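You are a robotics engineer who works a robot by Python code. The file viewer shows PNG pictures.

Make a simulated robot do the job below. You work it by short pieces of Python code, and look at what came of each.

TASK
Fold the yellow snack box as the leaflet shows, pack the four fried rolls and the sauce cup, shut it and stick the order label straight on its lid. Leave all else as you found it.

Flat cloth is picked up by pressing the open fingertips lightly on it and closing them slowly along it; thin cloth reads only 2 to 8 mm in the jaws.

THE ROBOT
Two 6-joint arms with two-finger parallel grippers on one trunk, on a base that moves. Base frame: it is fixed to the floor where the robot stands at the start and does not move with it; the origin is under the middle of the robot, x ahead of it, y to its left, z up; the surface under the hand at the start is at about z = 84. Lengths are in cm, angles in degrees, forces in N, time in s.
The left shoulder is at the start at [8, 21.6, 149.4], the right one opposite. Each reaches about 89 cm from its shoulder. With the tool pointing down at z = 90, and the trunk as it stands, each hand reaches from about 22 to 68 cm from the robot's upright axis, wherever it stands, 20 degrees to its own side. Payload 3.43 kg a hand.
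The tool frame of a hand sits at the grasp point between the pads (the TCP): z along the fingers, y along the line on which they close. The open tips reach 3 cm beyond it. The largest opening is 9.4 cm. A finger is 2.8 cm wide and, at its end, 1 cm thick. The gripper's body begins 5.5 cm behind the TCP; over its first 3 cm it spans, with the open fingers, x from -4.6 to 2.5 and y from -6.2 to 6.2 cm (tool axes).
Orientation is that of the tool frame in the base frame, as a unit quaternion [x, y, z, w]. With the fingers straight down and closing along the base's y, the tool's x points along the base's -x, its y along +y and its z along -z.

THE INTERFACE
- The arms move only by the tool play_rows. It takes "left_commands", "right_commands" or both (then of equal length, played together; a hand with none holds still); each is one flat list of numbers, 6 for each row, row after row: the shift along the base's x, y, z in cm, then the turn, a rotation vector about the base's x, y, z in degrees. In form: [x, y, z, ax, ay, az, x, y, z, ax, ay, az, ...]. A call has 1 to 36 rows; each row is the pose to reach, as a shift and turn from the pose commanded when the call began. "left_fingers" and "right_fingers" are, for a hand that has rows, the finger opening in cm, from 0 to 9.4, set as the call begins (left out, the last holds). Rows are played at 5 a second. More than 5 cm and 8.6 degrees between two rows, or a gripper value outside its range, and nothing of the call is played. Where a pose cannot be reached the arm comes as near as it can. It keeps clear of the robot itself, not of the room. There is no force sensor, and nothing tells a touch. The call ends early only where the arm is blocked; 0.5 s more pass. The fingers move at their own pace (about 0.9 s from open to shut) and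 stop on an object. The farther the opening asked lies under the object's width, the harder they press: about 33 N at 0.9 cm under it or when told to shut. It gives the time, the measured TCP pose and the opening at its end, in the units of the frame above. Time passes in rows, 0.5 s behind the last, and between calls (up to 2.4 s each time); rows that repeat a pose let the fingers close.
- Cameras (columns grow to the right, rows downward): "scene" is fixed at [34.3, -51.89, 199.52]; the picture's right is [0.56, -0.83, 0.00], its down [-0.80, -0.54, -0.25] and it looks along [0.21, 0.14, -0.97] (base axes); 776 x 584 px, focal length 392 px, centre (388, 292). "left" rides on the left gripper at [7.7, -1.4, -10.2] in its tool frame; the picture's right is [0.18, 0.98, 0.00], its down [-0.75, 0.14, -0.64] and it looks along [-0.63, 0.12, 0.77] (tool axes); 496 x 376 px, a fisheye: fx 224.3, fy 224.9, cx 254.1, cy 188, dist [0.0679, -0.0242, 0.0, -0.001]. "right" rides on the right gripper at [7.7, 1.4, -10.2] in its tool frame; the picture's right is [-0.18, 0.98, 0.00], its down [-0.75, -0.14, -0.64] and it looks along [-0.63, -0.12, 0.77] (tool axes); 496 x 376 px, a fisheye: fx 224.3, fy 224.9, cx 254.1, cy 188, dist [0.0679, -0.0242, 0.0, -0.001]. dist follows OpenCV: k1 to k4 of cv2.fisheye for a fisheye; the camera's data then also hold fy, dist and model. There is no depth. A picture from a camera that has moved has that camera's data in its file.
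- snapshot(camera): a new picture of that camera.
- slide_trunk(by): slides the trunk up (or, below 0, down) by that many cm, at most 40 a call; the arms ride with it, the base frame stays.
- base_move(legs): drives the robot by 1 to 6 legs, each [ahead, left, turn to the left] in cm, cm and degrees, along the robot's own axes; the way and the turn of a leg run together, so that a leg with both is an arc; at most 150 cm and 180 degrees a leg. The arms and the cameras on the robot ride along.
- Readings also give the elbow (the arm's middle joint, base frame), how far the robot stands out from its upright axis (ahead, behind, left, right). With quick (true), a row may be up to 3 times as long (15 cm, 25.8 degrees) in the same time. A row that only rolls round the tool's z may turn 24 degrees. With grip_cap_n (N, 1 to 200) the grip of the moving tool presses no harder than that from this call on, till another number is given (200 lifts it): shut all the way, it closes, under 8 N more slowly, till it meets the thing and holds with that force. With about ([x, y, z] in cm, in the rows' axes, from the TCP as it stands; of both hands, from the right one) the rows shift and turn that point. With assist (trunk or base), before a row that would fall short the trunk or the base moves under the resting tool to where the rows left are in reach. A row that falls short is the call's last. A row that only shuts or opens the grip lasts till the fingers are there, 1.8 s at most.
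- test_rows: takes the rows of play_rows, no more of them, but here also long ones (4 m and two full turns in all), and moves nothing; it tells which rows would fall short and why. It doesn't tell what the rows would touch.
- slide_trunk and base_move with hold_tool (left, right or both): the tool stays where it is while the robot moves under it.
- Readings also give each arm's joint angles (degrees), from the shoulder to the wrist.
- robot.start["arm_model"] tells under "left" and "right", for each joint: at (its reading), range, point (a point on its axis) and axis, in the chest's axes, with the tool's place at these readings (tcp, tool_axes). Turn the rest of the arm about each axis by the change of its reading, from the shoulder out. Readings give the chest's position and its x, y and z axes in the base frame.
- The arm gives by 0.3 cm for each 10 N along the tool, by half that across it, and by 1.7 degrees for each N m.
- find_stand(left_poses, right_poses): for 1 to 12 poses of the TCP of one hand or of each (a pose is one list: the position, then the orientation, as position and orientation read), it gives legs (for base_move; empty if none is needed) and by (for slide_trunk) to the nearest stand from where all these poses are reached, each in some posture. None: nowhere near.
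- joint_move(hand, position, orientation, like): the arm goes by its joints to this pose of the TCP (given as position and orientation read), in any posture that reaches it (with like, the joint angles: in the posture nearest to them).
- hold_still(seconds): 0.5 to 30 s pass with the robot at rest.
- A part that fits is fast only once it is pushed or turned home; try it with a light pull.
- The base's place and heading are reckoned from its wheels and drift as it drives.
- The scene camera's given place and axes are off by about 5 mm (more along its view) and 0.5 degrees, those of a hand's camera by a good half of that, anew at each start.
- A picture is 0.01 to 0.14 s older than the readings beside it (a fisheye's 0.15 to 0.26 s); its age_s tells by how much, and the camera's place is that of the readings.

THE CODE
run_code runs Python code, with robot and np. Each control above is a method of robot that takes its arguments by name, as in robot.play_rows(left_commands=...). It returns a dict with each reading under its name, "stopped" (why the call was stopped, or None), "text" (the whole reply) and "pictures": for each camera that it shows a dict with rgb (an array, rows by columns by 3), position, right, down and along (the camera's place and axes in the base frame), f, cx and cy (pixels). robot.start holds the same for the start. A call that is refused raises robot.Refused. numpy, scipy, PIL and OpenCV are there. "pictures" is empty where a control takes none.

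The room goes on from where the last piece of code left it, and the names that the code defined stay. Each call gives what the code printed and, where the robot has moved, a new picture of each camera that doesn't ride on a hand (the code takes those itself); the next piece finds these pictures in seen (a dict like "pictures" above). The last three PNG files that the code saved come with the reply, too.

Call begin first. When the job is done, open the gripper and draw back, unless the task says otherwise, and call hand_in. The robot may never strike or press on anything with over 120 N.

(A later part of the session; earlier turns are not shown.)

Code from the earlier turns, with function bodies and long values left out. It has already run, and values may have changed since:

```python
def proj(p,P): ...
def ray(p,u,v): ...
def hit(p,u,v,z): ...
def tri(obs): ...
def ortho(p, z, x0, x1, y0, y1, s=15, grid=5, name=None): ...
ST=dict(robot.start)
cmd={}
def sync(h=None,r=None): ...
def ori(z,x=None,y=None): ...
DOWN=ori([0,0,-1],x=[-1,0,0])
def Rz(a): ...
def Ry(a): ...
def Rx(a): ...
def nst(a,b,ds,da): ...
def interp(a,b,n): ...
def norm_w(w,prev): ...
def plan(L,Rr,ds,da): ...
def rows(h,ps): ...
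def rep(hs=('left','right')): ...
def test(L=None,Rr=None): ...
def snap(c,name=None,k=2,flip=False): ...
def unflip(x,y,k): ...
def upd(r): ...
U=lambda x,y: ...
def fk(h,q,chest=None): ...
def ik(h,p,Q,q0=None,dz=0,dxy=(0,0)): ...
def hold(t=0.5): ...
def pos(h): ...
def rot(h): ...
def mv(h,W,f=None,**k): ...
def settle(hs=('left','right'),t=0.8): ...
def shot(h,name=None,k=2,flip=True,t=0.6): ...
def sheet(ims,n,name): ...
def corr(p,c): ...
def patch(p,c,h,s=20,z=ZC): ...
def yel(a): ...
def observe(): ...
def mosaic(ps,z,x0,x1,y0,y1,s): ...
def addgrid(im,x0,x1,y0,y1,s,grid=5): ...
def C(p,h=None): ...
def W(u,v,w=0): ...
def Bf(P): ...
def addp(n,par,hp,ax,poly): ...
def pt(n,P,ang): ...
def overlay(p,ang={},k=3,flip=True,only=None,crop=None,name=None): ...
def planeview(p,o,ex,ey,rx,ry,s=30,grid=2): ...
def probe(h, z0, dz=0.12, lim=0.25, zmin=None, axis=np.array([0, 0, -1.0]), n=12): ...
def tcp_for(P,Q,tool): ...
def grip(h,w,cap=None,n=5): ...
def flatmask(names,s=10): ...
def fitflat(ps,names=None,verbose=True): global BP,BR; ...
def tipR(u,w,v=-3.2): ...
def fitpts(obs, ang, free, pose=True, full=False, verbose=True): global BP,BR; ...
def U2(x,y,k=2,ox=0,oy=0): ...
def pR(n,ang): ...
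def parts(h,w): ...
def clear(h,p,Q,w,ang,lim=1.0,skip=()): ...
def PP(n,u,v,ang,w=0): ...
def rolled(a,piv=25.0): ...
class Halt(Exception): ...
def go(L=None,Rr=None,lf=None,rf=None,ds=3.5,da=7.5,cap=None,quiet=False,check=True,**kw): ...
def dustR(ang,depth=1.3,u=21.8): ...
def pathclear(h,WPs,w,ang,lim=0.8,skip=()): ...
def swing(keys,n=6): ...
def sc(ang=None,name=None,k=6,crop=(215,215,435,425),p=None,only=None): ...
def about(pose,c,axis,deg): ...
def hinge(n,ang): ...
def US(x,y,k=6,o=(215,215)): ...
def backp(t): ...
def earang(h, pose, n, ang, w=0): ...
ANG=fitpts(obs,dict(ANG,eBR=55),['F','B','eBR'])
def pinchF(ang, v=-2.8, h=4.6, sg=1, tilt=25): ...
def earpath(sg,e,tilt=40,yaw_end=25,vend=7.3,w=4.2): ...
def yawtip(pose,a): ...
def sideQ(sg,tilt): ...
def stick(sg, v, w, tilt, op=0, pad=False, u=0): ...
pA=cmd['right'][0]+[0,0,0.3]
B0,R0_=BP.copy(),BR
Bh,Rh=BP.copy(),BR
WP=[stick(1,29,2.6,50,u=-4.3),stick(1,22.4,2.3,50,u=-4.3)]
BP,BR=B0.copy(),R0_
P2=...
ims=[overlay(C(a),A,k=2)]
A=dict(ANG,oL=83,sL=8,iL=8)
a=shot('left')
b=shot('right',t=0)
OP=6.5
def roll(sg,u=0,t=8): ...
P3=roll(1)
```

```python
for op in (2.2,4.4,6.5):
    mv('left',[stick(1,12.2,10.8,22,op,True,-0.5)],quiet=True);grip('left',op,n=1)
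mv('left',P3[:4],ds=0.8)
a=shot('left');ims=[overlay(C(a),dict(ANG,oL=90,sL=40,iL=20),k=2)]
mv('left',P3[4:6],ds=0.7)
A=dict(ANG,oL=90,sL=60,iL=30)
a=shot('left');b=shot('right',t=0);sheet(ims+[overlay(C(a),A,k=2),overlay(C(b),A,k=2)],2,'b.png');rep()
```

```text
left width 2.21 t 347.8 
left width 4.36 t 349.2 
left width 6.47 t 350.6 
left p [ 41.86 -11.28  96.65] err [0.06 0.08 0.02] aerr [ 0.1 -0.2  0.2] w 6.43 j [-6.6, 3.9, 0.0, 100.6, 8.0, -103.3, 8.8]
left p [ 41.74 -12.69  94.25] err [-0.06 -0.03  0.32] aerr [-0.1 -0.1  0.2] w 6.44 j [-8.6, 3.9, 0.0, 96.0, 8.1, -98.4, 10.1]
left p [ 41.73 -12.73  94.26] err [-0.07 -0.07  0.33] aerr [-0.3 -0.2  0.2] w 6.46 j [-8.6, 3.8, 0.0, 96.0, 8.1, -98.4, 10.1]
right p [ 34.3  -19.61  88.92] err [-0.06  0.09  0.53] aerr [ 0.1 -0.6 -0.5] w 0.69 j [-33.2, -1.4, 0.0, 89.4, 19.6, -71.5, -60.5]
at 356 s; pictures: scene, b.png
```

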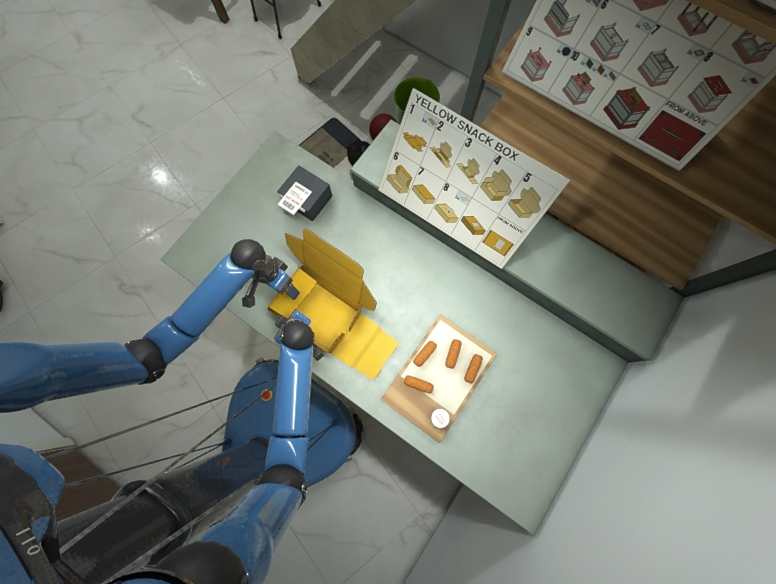

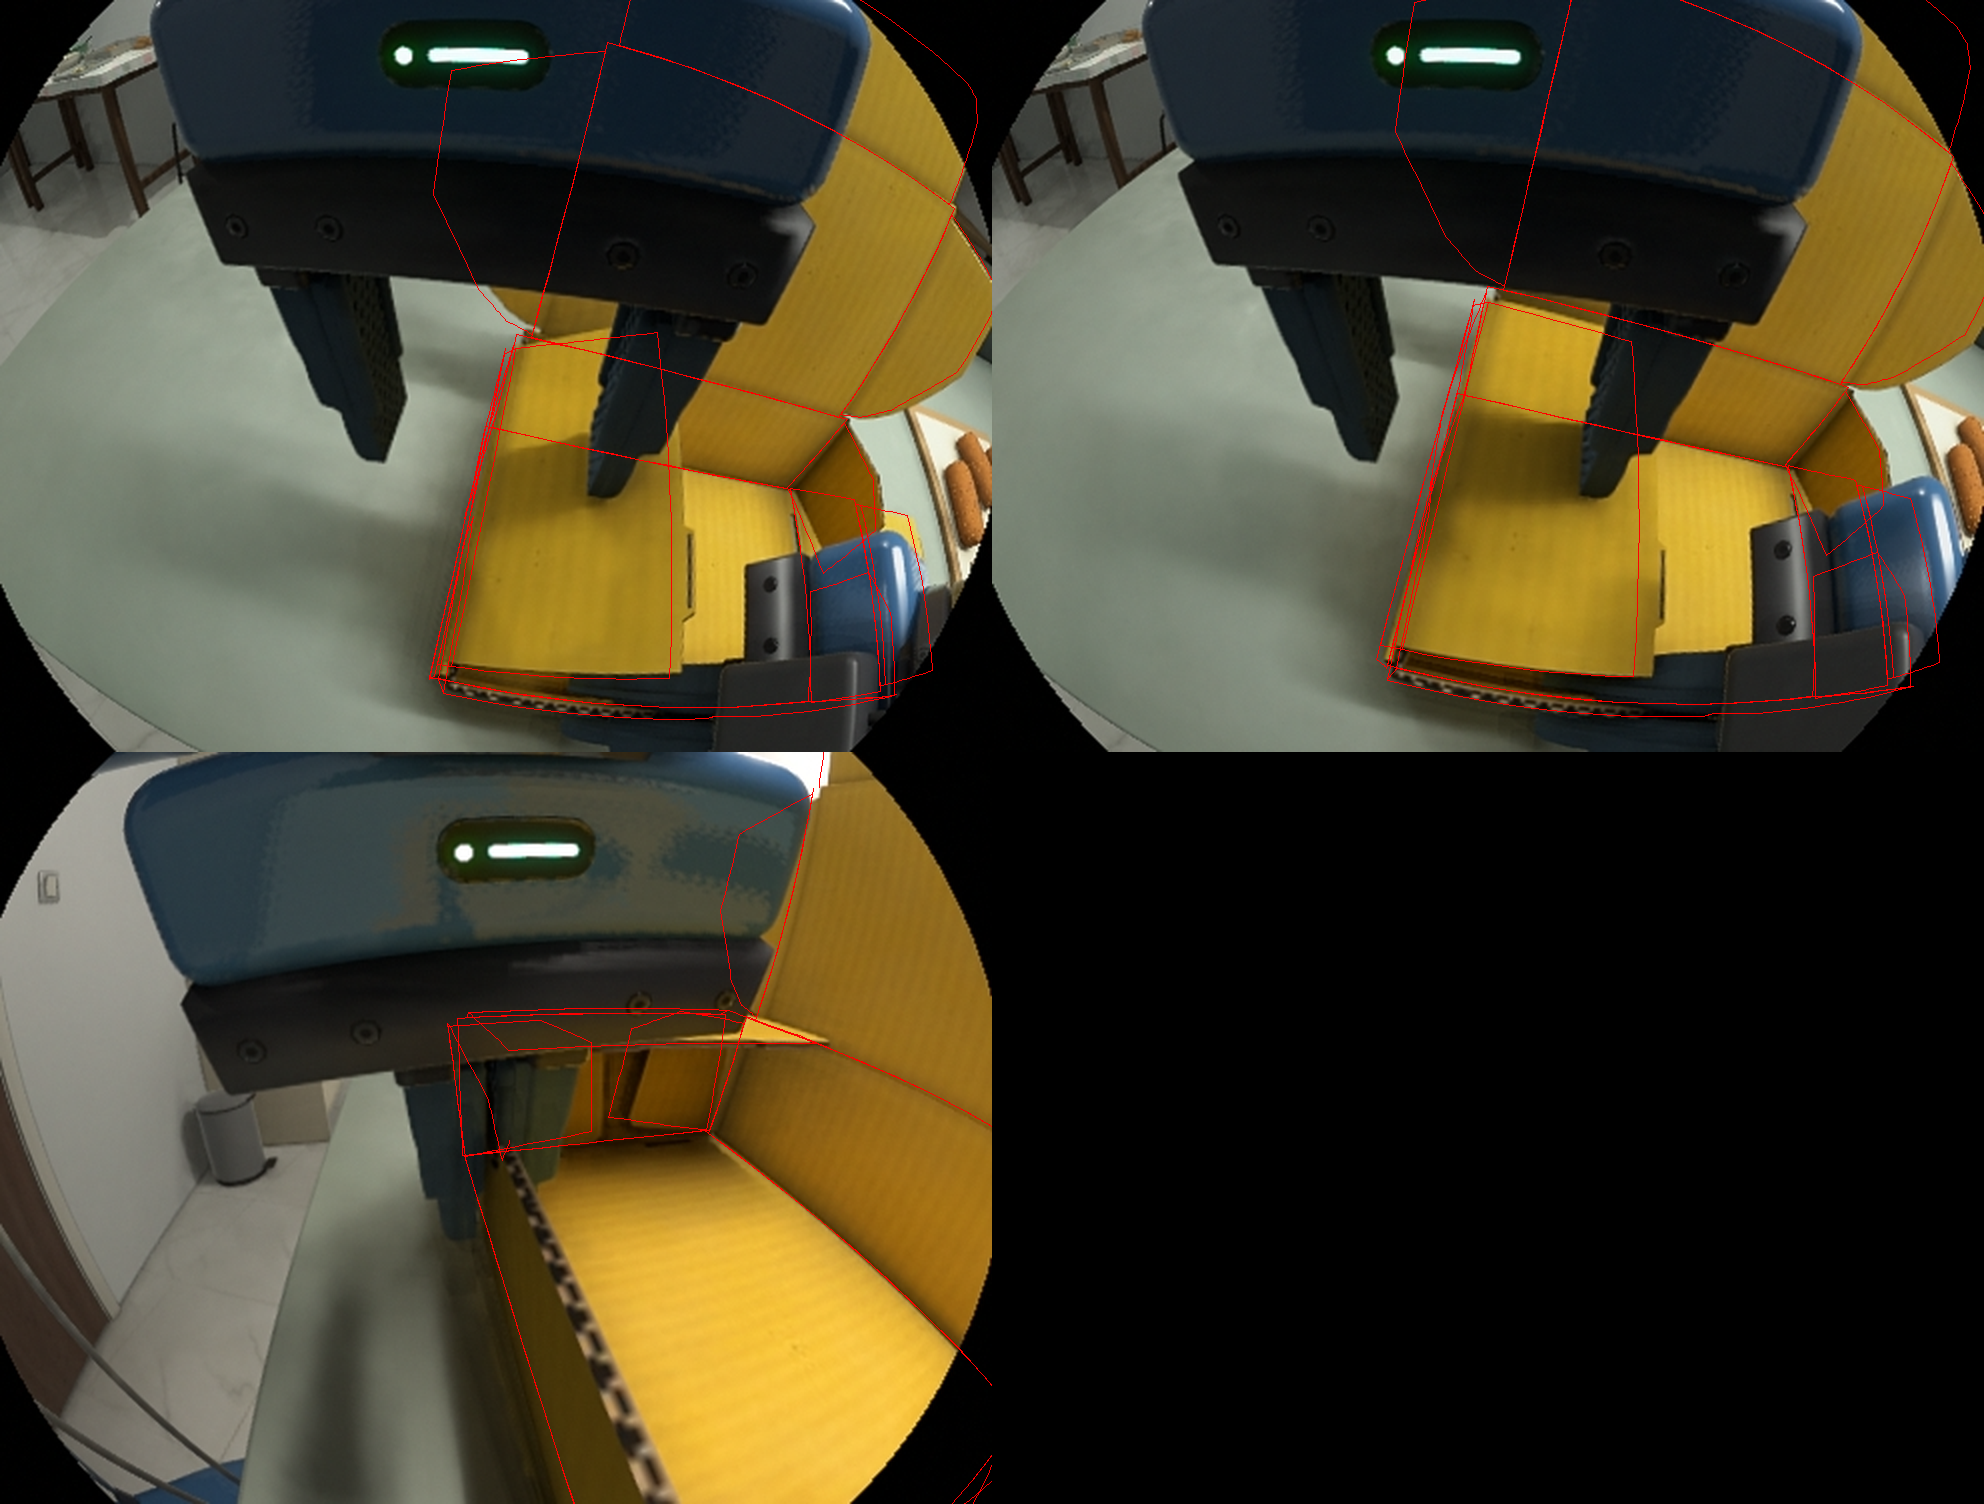

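```python
pA0=cmd['right'][0].copy()
mv('right',[pA0+[0,0,0.5]]);grip('right',1.8)
mv('right',[pA0+[0,-5.4,0.7]],ds=1.5);grip('right',0,n=4)
mv('right',[pA0+[0,-5.4,0.3]])
mv('left',P3[6:8],ds=0.6)
A=dict(ANG,oL=90,sL=75,iL=50)
a=shot('left');b=shot('right',t=0);sheet([overlay(C(a),A,k=2),overlay(C(b),A,k=2)],2,'b.png');rep()
```

```text
right p [ 34.35 -19.83  88.84] err [-0.01 -0.13 -0.05] aerr [ 0.  -0.5 -0.6] w 0.69 j [-33.2, -1.4, 0.0, 89.7, 19.7, -72.1, -60.4]
right width 1.8 t 357.7 
right p [ 34.28 -25.09  89.28] err [-0.08  0.01  0.19] aerr [ 0.2 -0.3  0.1] w 1.8 j [-24.9, -5.5, 0.0, 94.4, 21.9, -75.8, -68.8]
right width 0.69 t 360.3 
right p [ 34.27 -25.05  89.12] err [-0.09  0.05  0.43] aerr [ 0.1 -0.5 -0.1] w 0.69 j [-25.0, -5.4, 0.0, 94.2, 21.9, -75.6, -68.6]
left p [ 41.92 -12.71  91.52] err [ 0.12 -0.01  0.1 ] aerr [-0.7 -0.2  0.1] w 6.49 j [-10.0, 4.0, 0.0, 91.7, 5.7, -94.5, 10.6]
left p [ 41.78 -12.63  91.59] err [-0.02  0.07  0.17] aerr [-0.6 -0.2  0.2] w 6.49 j [-10.0, 4.0, 0.0, 91.6, 5.6, -94.3, 10.6]
right p [ 34.26 -25.05  89.12] err [-0.1   0.05  0.43] aerr [ 0.1 -0.5 -0.1] w 0.69 j [-24.9, -5.4, 0.0, 94.2, 21.9, -75.6, -68.6]
at 363 s; pictures: scene, b.png
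```

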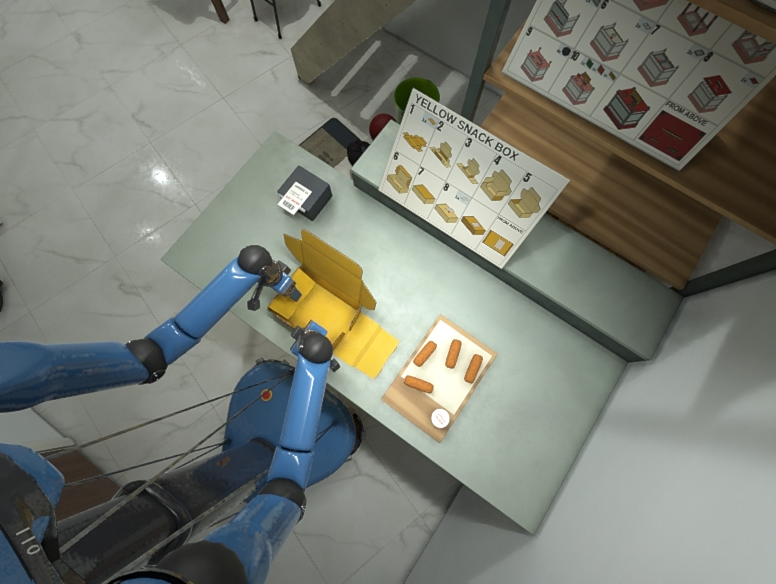

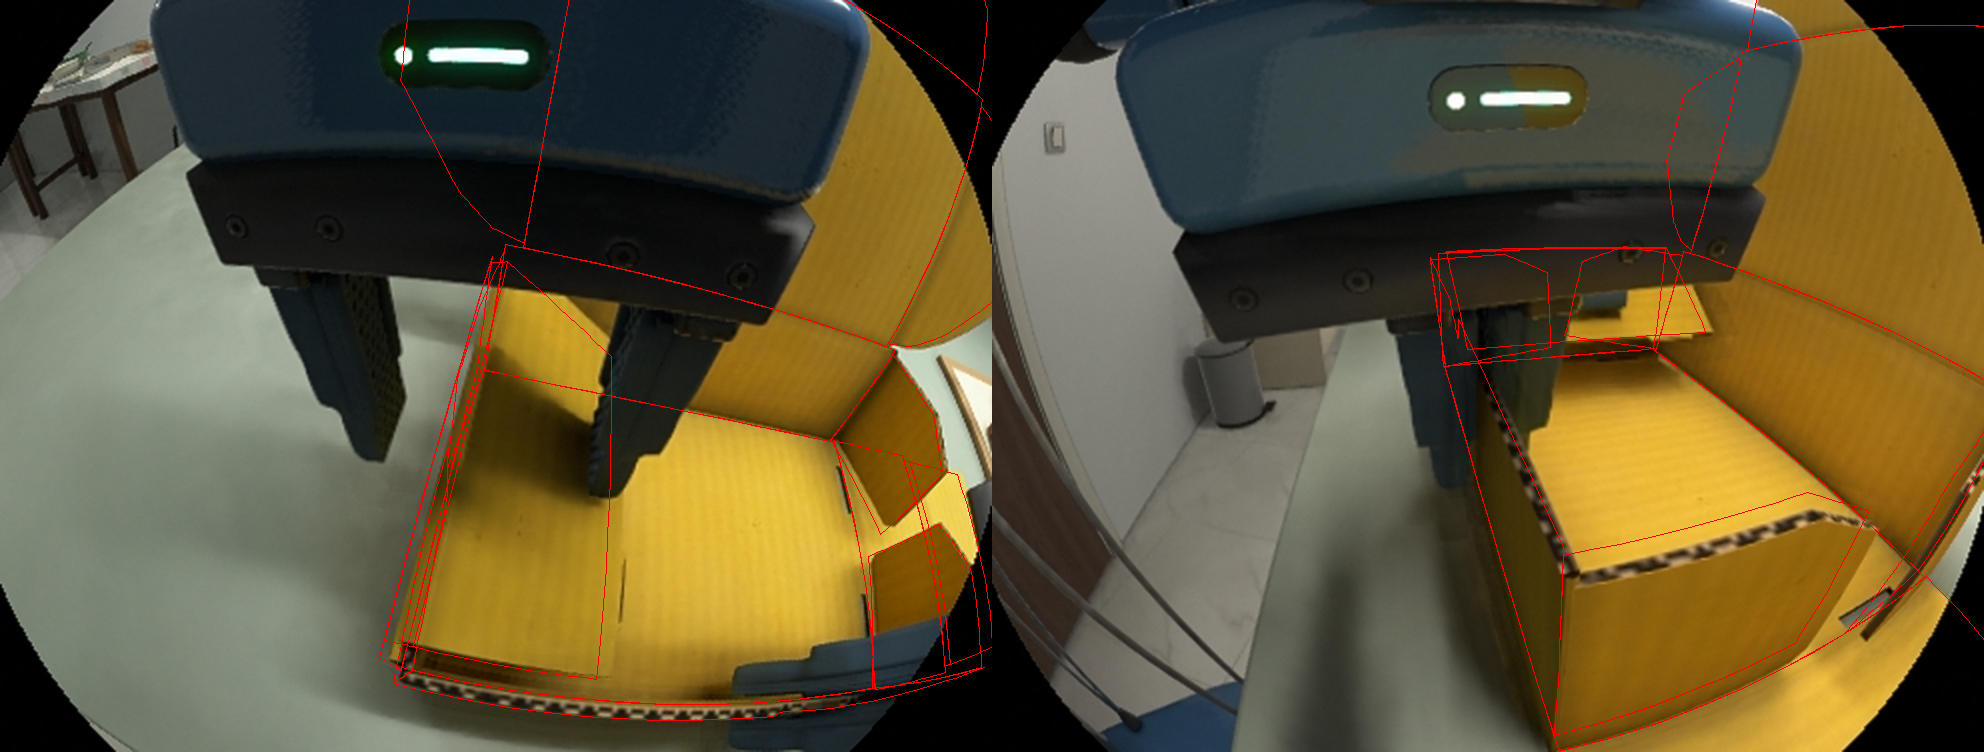

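```python
mv('left',[stick(1,6.8,3.6,2,6.5,True)],ds=0.6)
ims=[]
for vi,vo,w in[(7.3,12.9,3.0),(8.0,12.3,2.6),(8.7,11.9,2.3),(9.2,11.7,2.2)]:
    mv('left',[(W(0,(vi+vo)/2,w+3),BR*DOWN)],f=vo-vi,ds=0.5)
    a=shot('left',t=0.5);ims.append(overlay(C(a),dict(ANG,oL=90,sL=90,iL=90),k=2,only=['base','oL']))
b=shot('right',t=0);sheet(ims[2:]+[overlay(C(b),dict(ANG,oL=90,sL=90,iL=90),k=2,only=['base','iL'])],2,'b.png');rep()
```

```text
left p [ 41.99 -12.52  90.94] err [ 0.19 -0.17  0.35] aerr [-1.  -0.2  0. ] w 6.53 j [-11.1, 4.3, 0.0, 90.1, 3.0, -93.7, 11.4]
left p [ 41.73 -12.59  90.44] err [-0.07 -0.19  0.33] aerr [-0.9 -0.5  0.1] w 5.75 j [-12.3, 4.4, 0.0, 89.1, 0.9, -92.9, 12.5]
left p [ 41.71 -12.61  90.03] err [-0.09 -0.26  0.32] aerr [-1.3  0.   0.1] w 4.42 j [-12.2, 4.7, 0.0, 88.1, 1.2, -92.5, 12.3]
left p [ 41.61 -12.42  89.62] err [-0.19 -0.22  0.21] aerr [-1.3  0.1  0.1] w 3.39 j [-12.0, 4.7, 0.0, 87.3, 1.3, -92.0, 12.0]
left p [ 41.83 -12.22  89.34] err [ 0.03 -0.17  0.03] aerr [-0.8  0.3  0.1] w 2.62 j [-11.9, 4.8, 0.0, 86.7, 0.8, -91.7, 11.9]
left p [ 41.85 -12.16  89.2 ] err [ 0.05 -0.11 -0.11] aerr [-0.6  0.1  0.1] w 2.6 j [-11.9, 4.8, 0.0, 86.6, 0.6, -91.5, 11.9]
right p [ 34.14 -24.9   89.17] err [-0.22  0.2   0.48] aerr [-0.1 -0.5  0.5] w 0.69 j [-25.3, -5.1, 0.0, 93.9, 21.8, -75.7, -69.0]
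at 370 s; pictures: scene, b.png
```

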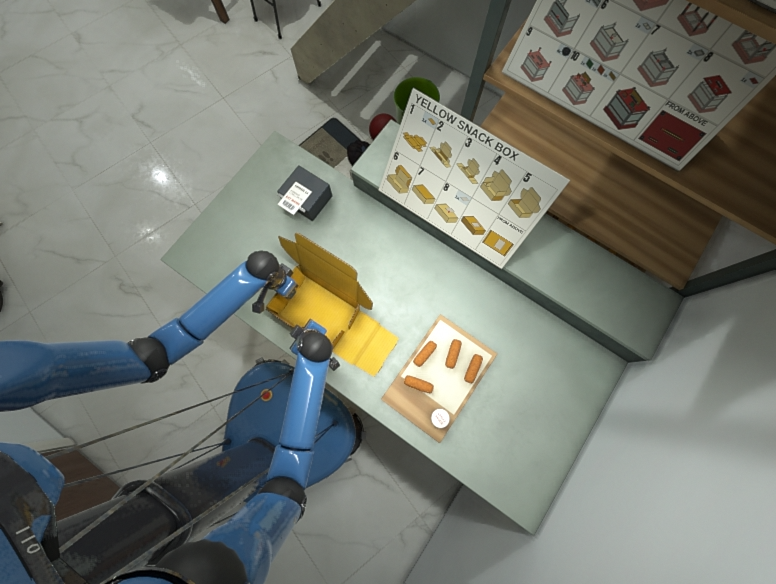

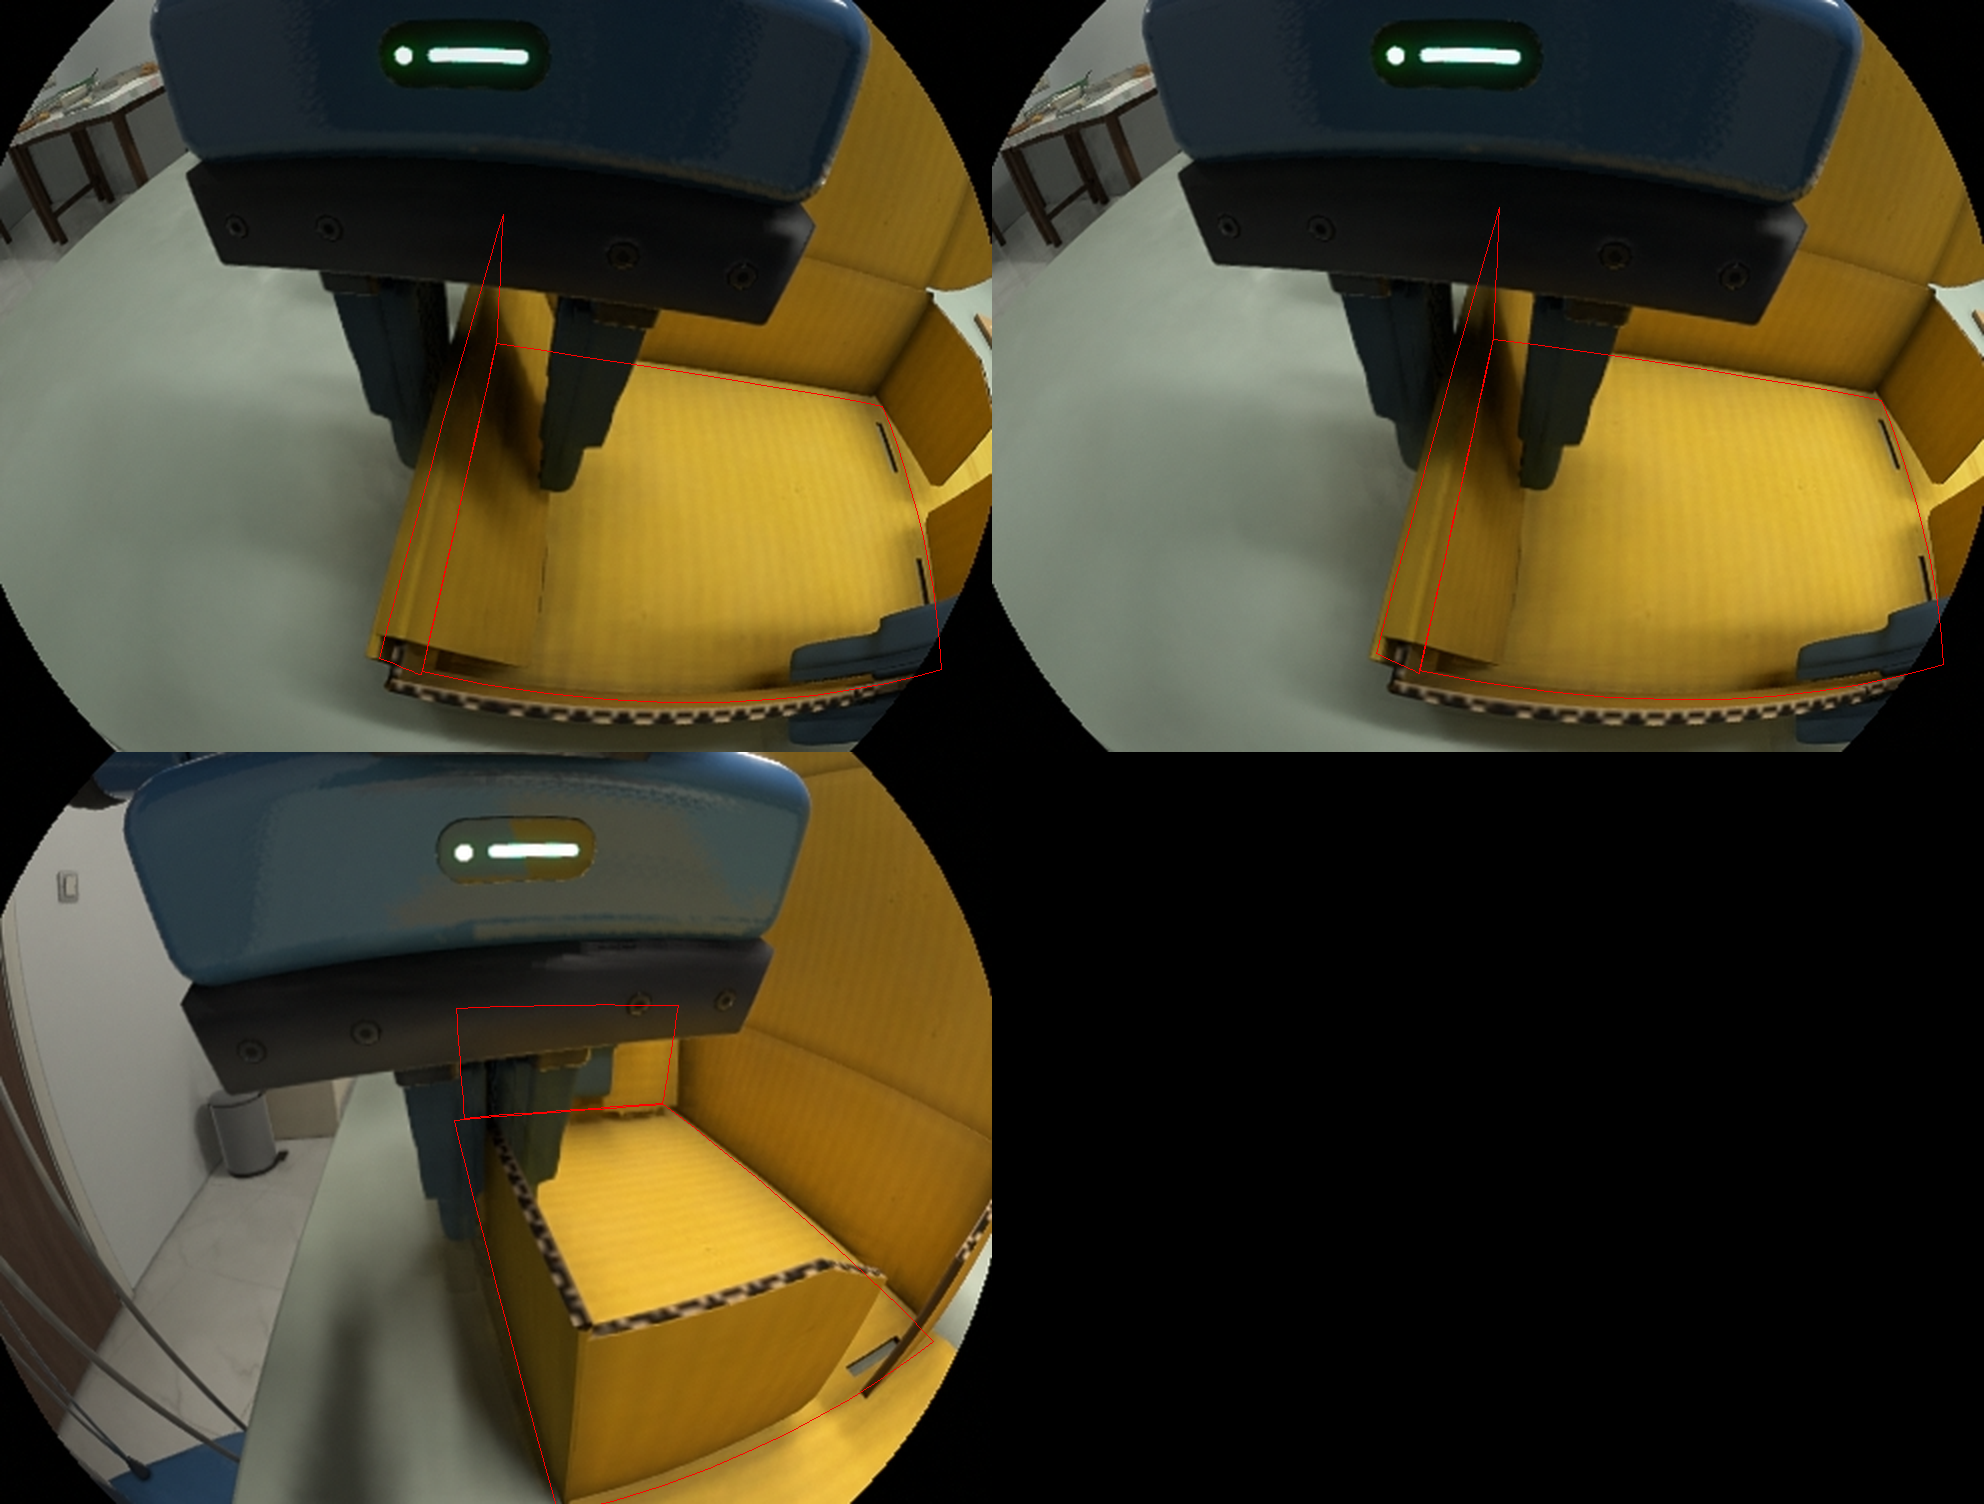

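```python
ims=[]
for c_,op in[(10.7,1.9),(10.85,1.3),(10.9,0.6)]:
    mv('left',[(W(0,c_,4.9),BR*DOWN)],f=op,ds=0.5)
    a=shot('left',t=0.5);print(ST['left_grip_width']);ims.append(overlay(C(a),k=3,only=[],crop=(140,0,360,240)))
b=shot('right',t=0);ims.append(overlay(C(b),k=3,only=[],crop=(100,80,320,320)));sheet(ims,2,'b.png');rep()
```

```text
left p [ 41.74 -11.94  89.13] err [-0.06 -0.14  0.12] aerr [-0.5 -0.1  0.1] w 1.92 j [-11.6, 4.5, 0.0, 86.6, 0.4, -90.9, 11.7]
1.91
left p [ 41.82 -11.81  88.95] err [ 0.02 -0.16 -0.06] aerr [-0.1  0.2  0.1] w 1.45 j [-11.6, 4.7, 0.0, 86.2, 0.2, -91.0, 11.7]
1.45
left p [ 41.81 -11.76  88.94] err [ 0.01 -0.16 -0.07] aerr [0.2 0.  0.5] w 1.26 j [-11.8, 4.6, 0.0, 86.3, -0.2, -91.0, 12.2]
1.26
left p [ 41.81 -11.76  88.94] err [ 0.01 -0.16 -0.07] aerr [0.2 0.  0.5] w 1.26 j [-11.8, 4.6, 0.0, 86.3, -0.2, -91.0, 12.3]
right p [ 34.27 -24.72  89.14] err [-0.09  0.38  0.45] aerr [-0.1 -0.5  0.5] w 0.69 j [-25.3, -5.1, 0.0, 93.9, 21.7, -75.7, -68.9]
at 374 s; pictures: scene, b.png
```

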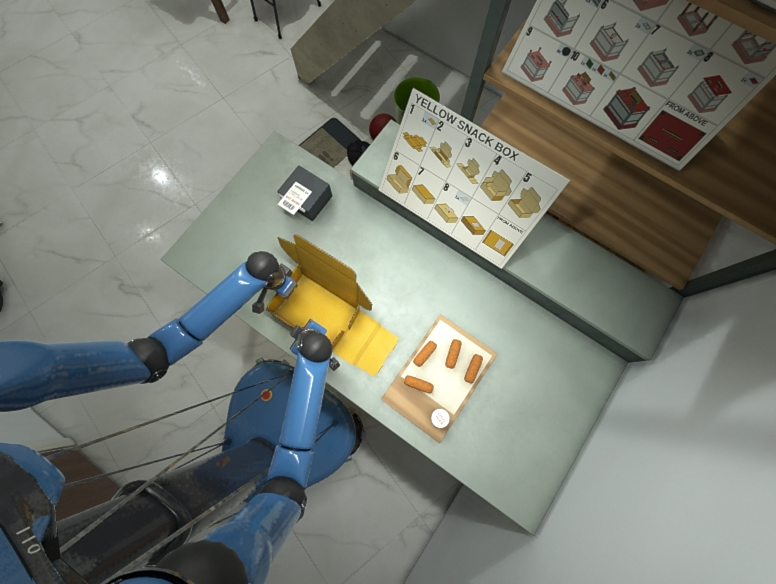

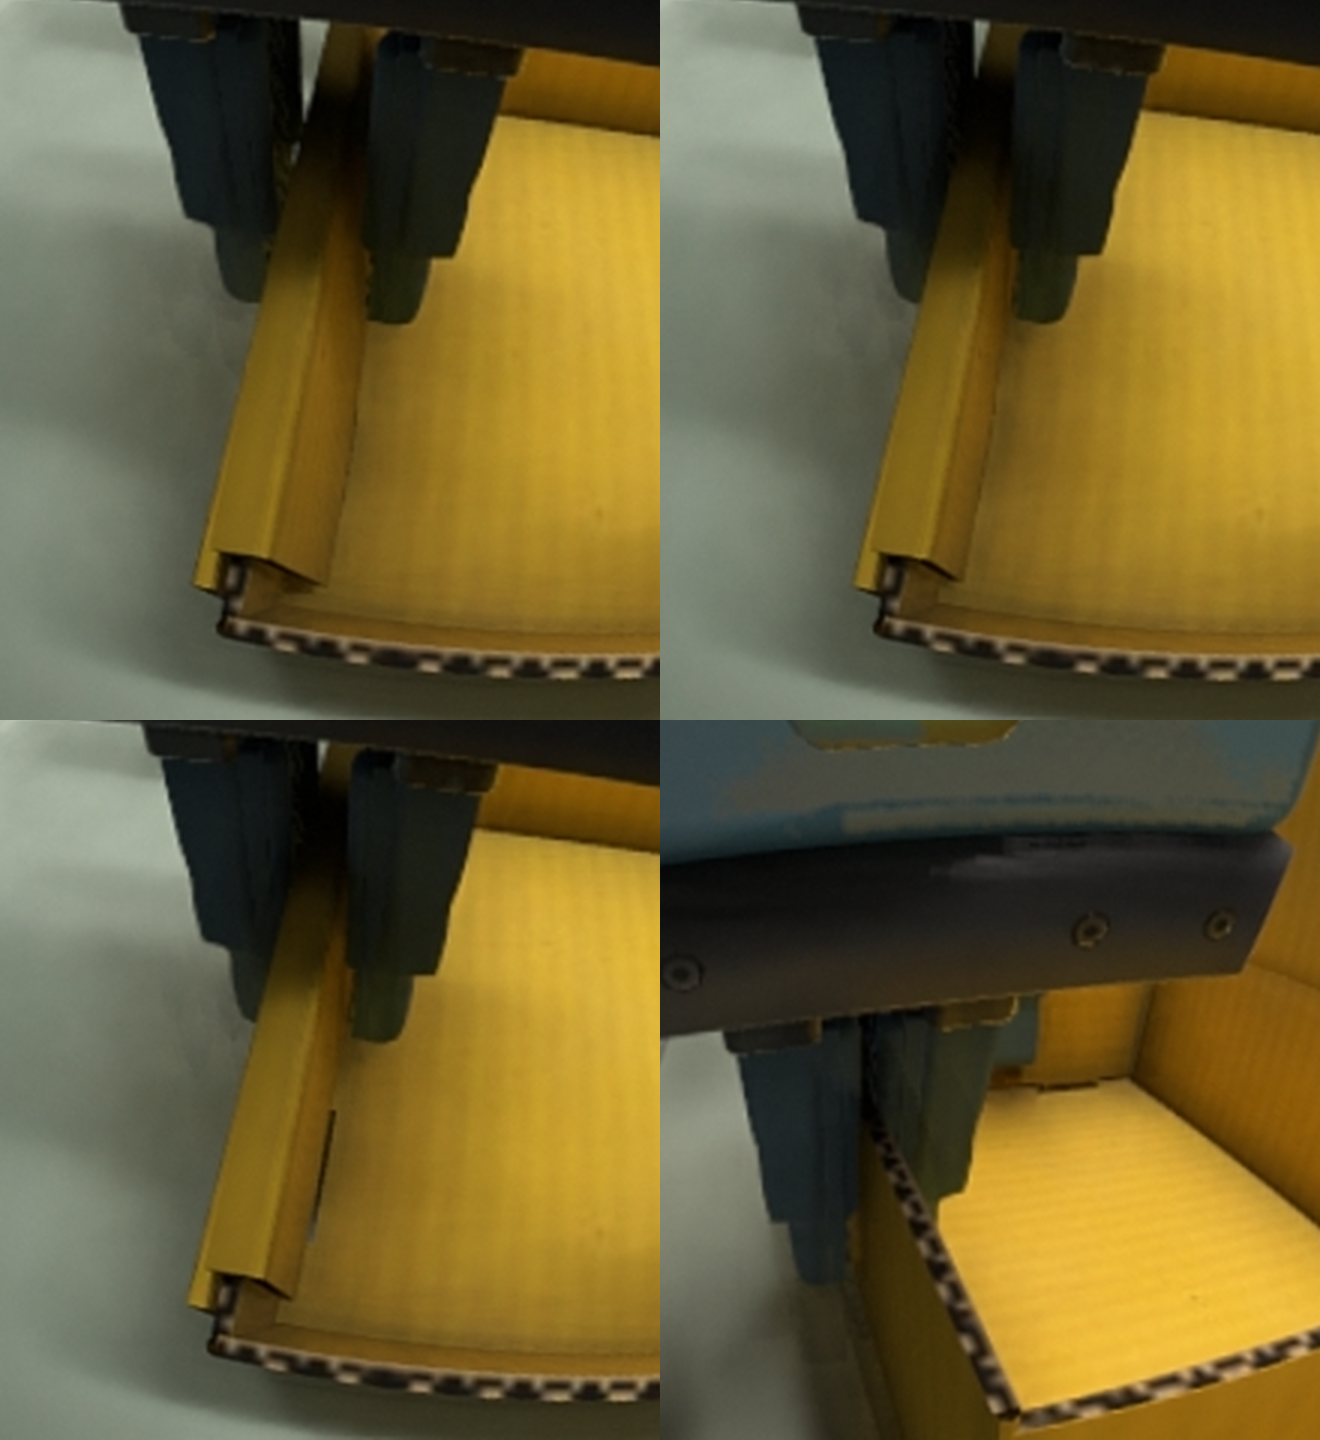

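```python
ims=[]
for op in(1.9,4.5):
    grip('left',op,n=2);a=shot('left',t=0.7);ims.append(overlay(C(a),k=3,only=[],crop=(140,0,360,240)))
b=shot('right',t=0);ims.append(overlay(C(b),k=3,only=[],crop=(100,80,320,320)));sheet(ims,3,'b.png');rep()
```

```text
left width 1.93 t 375.1 
left width 4.52 t 377.2 
left p [ 41.86 -11.58  89.08] err [0.06 0.02 0.07] aerr [-0.3 -0.2  0.6] w 4.52 j [-11.2, 4.5, 0.0, 86.5, 0.2, -90.7, 11.7]
right p [ 34.29 -24.9   89.11] err [-0.07  0.2   0.42] aerr [-0.1 -0.6  0.2] w 0.69 j [-25.1, -5.2, 0.0, 94.0, 21.7, -75.8, -68.9]
at 378 s; pictures: scene, b.png
```

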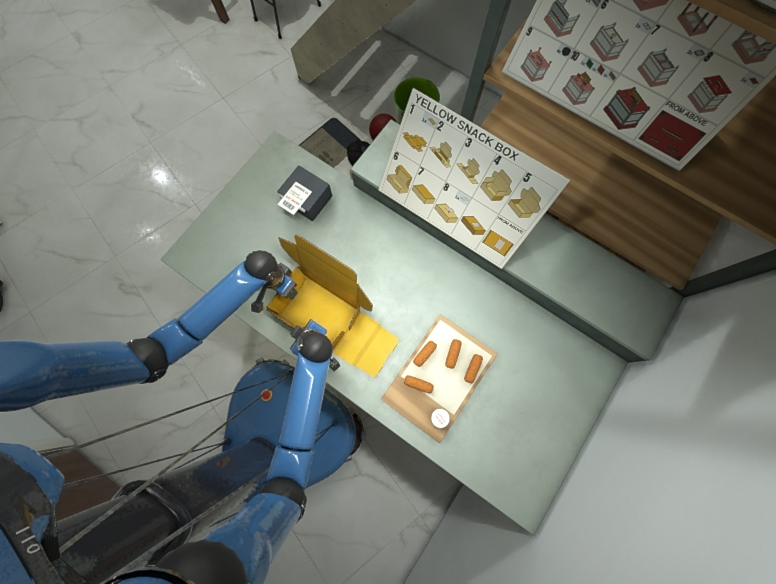

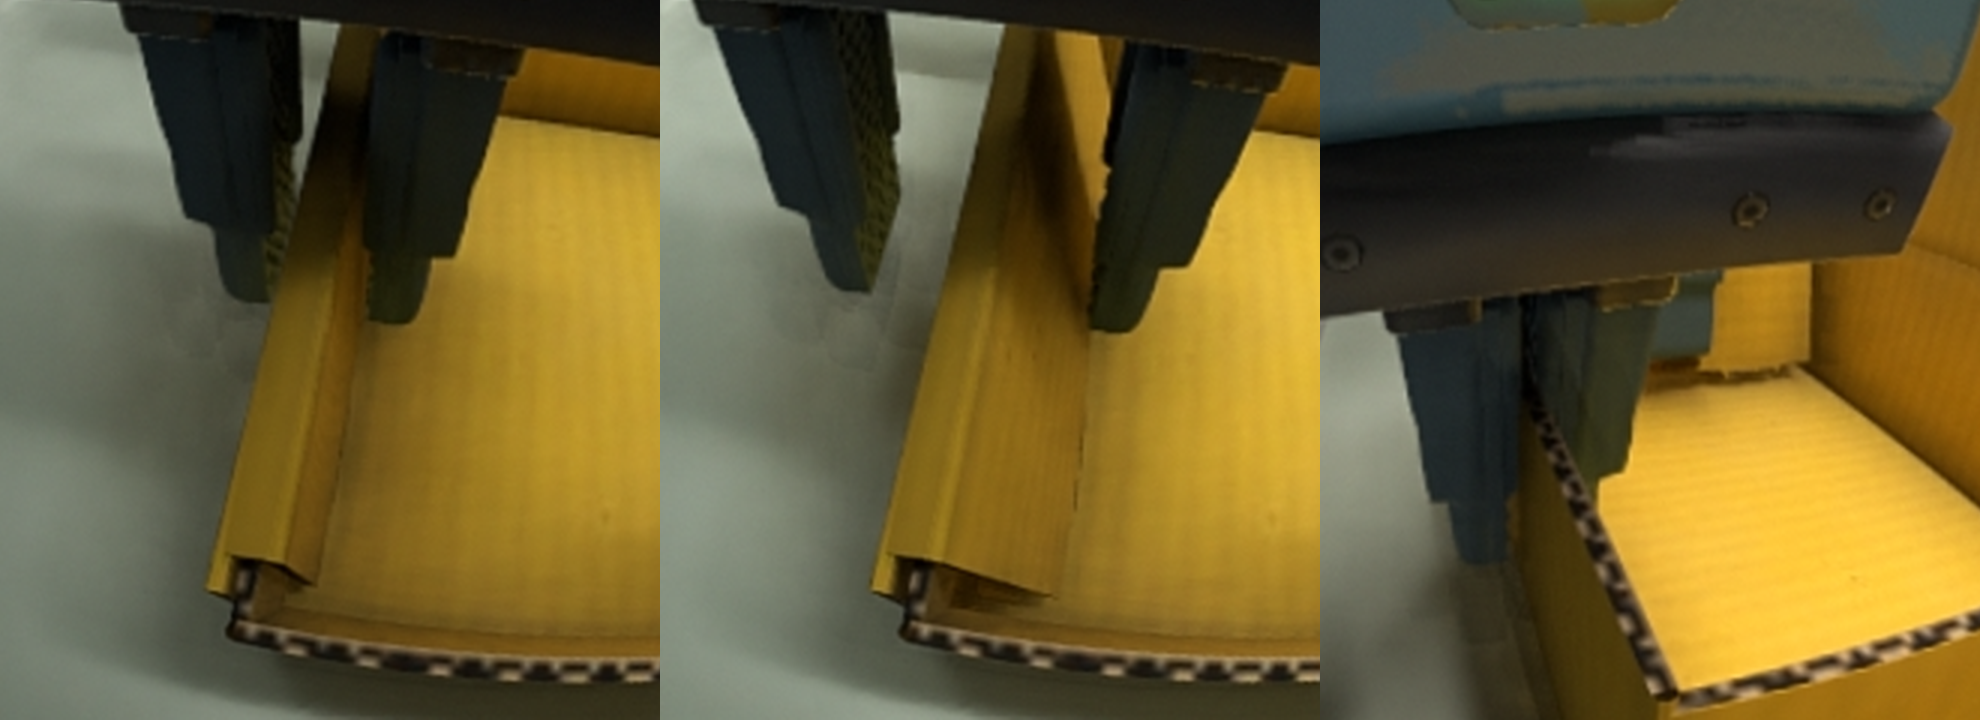

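```python
ca=C(a);cb=C(b)
overlay(ca,{},k=4,only=[],crop=(60,0,360,200),name='a.png');overlay(cb,{},k=6,only=[],crop=(120,140,300,260),name='b.png')
```

```text
at 378 s; pictures: a.png, b.png
```

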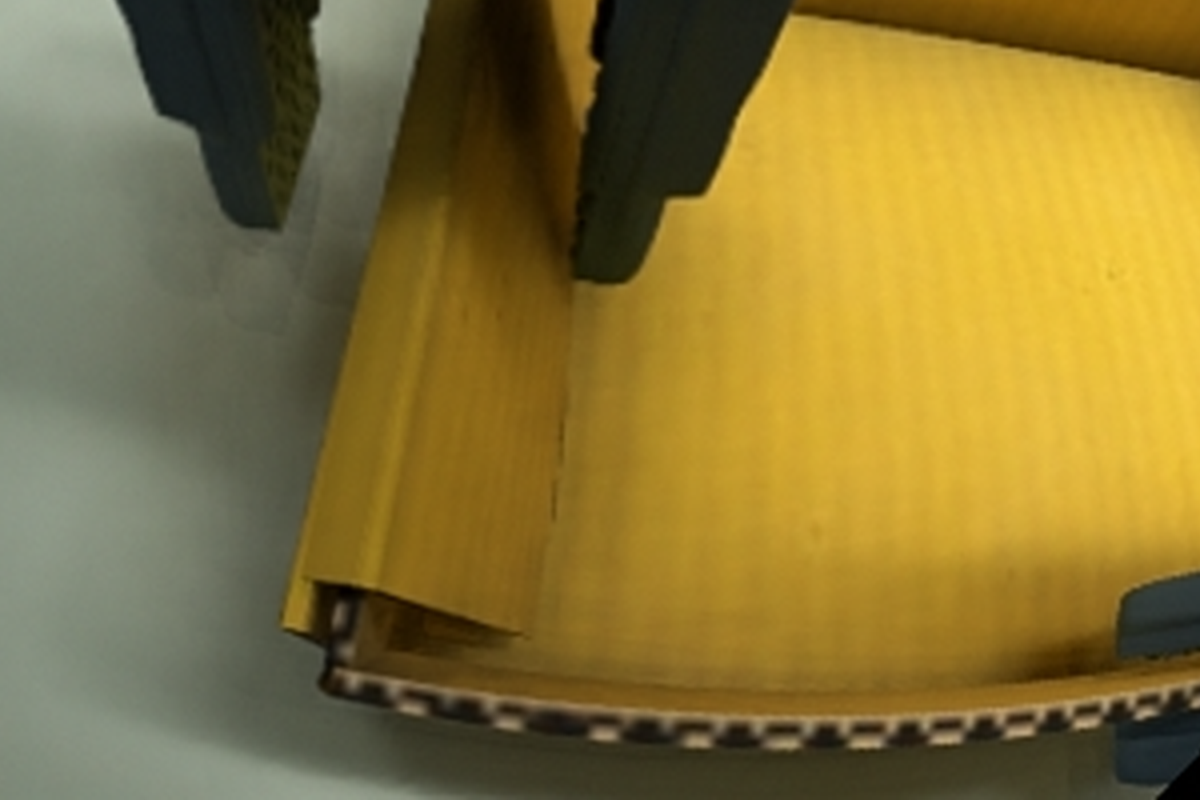

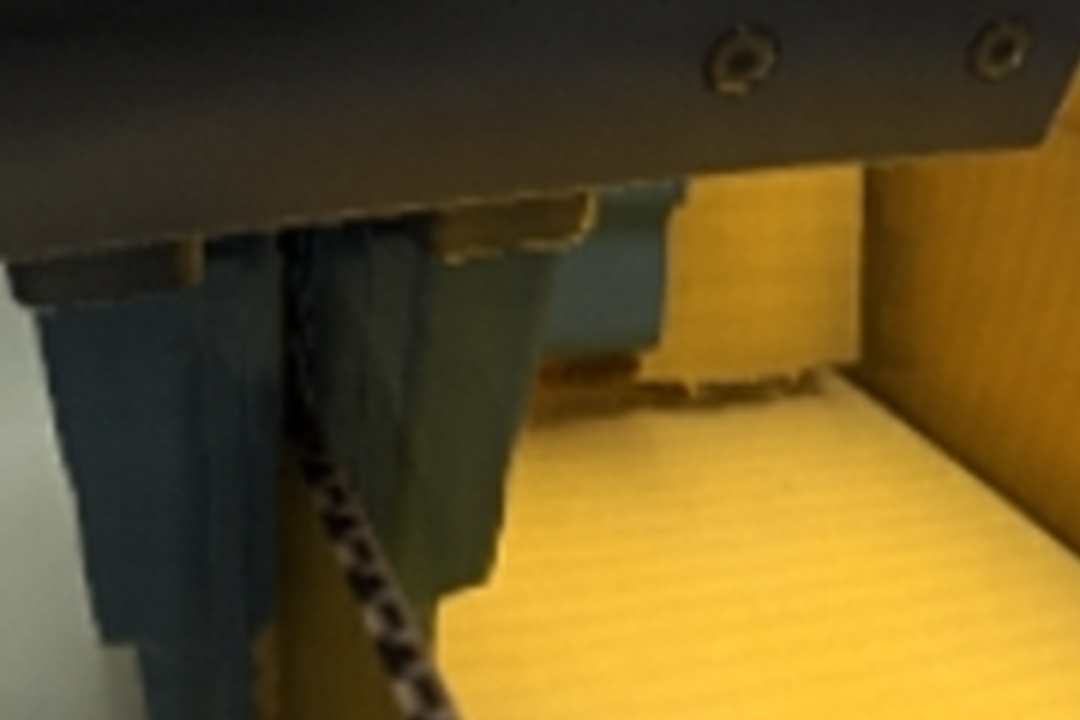

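```python
def UC(x,y,k,crop): return np.array([crop[2]-x/k-.5,crop[3]-y/k-.5])
cr=(60,0,360,200)
def hb(p,uv,w): return np.round(Bf(hit(p,*uv,84.11+w)),2)
print('F top left',hb(ca,UC(335,680,4,cr),6.8),'F top',hb(ca,UC(800,737,4,cr),6.8),'crease',hb(ca,UC(800,690,4,cr),0.11),'back crease',hb(ca,UC(1000,45,4,cr),0.11))
print('spine',hb(ca,UC(303,578,4,cr),7),hb(ca,UC(382,588,4,cr),7),'outer',hb(ca,UC(283,627,4,cr),6.9))
for w in(0.4,0.8,1.2): print(w,'inner front',hb(ca,UC(522,635,4,cr),w),'inner back',hb(cb,UC(860,360,6,(120,140,300,260)),w))
```

```text
F top left [-7.75 10.43  6.8 ] F top [-7.76  6.45  6.8 ] crease [-7.02  3.83  0.11] back crease [ 7.46 -2.01  0.11]
spine [-6.97 10.87  7.  ] [-6.91 10.2   7.  ] outer [-7.41 10.95  6.9 ]
0.4 inner front [-6.57  8.37  0.4 ] inner back [7.44 9.55 0.4 ]
0.8 inner front [-6.6   8.41  0.8 ] inner back [6.82 8.66 0.8 ]
1.2 inner front [-6.63  8.45  1.2 ] inner back [6.19 7.78 1.2 ]
at 378 s; pictures: none, as the robot has not moved
```

```python
mv('left',[(W(0,10.6,5.3),BR*DOWN)],f=2.6,ds=0.5)
mv('left',[(W(0,10.85,5.4),BR*DOWN)],f=1.5,ds=0.5)
grip('left',0.5,n=2)
c,ax=hinge('F',ANG);pA1=cmd['right']
mv('right',[about(pA1,c,ax,4.5)])
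ims=[]
a=shot('left',t=0.5);ims.append(overlay(C(a),k=3,only=[],crop=(140,0,360,240)))
for dz in(0.5,0.5):
    mv('left',[cmd['left'][0]+[0,0,-dz]])
    a=shot('left',t=0.5);ims.append(overlay(C(a),k=3,only=[],crop=(140,0,360,240)))
b=shot('right',t=0);overlay(C(b),{},k=6,only=[],crop=(120,140,300,260),name='a.png');sheet(ims,3,'b.png');rep()
```

```text
left p [ 41.83 -11.92  89.46] err [ 0.03 -0.02  0.05] aerr [0.1 0.1 0.3] w 2.64 j [-11.9, 4.6, 0.0, 87.2, -0.1, -91.9, 12.3]
left p [ 41.86 -11.88  89.5 ] err [ 0.06 -0.23 -0.01] aerr [0.  0.1 0.6] w 1.61 j [-11.6, 4.7, 0.0, 87.2, 0.1, -91.9, 12.1]
left width 1.23 t 381.0 
right p [ 34.65 -24.73  89.07] err [-0.07  0.37  0.37] aerr [-0.1 -1.8  0.9] w 0.76 j [-24.3, -3.2, 0.0, 92.1, 23.1, -79.0, -69.0]
left p [ 41.94 -11.82  89.45] err [ 0.14 -0.17  0.44] aerr [-0.1 -0.2  0.9] w 1.23 j [-11.6, 4.8, 0.0, 86.9, 0.0, -91.6, 12.5]
left p [ 41.94 -11.82  89.44] err [ 0.14 -0.17  0.93] aerr [-0.1 -0.3  0.9] w 1.23 j [-11.5, 4.9, 0.0, 86.6, 0.1, -91.3, 12.4]
left p [ 41.94 -11.82  89.43] err [ 0.14 -0.17  0.92] aerr [-0.1 -0.3  0.9] w 1.23 j [-11.6, 4.9, 0.0, 86.7, 0.0, -91.4, 12.4]
right p [ 34.66 -24.76  89.06] err [-0.06  0.34  0.36] aerr [-0.2 -1.7  0.9] w 0.76 j [-24.1, -2.9, 0.0, 91.6, 23.1, -79.0, -69.2]
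at 384 s; pictures: scene, a.png, b.png
```

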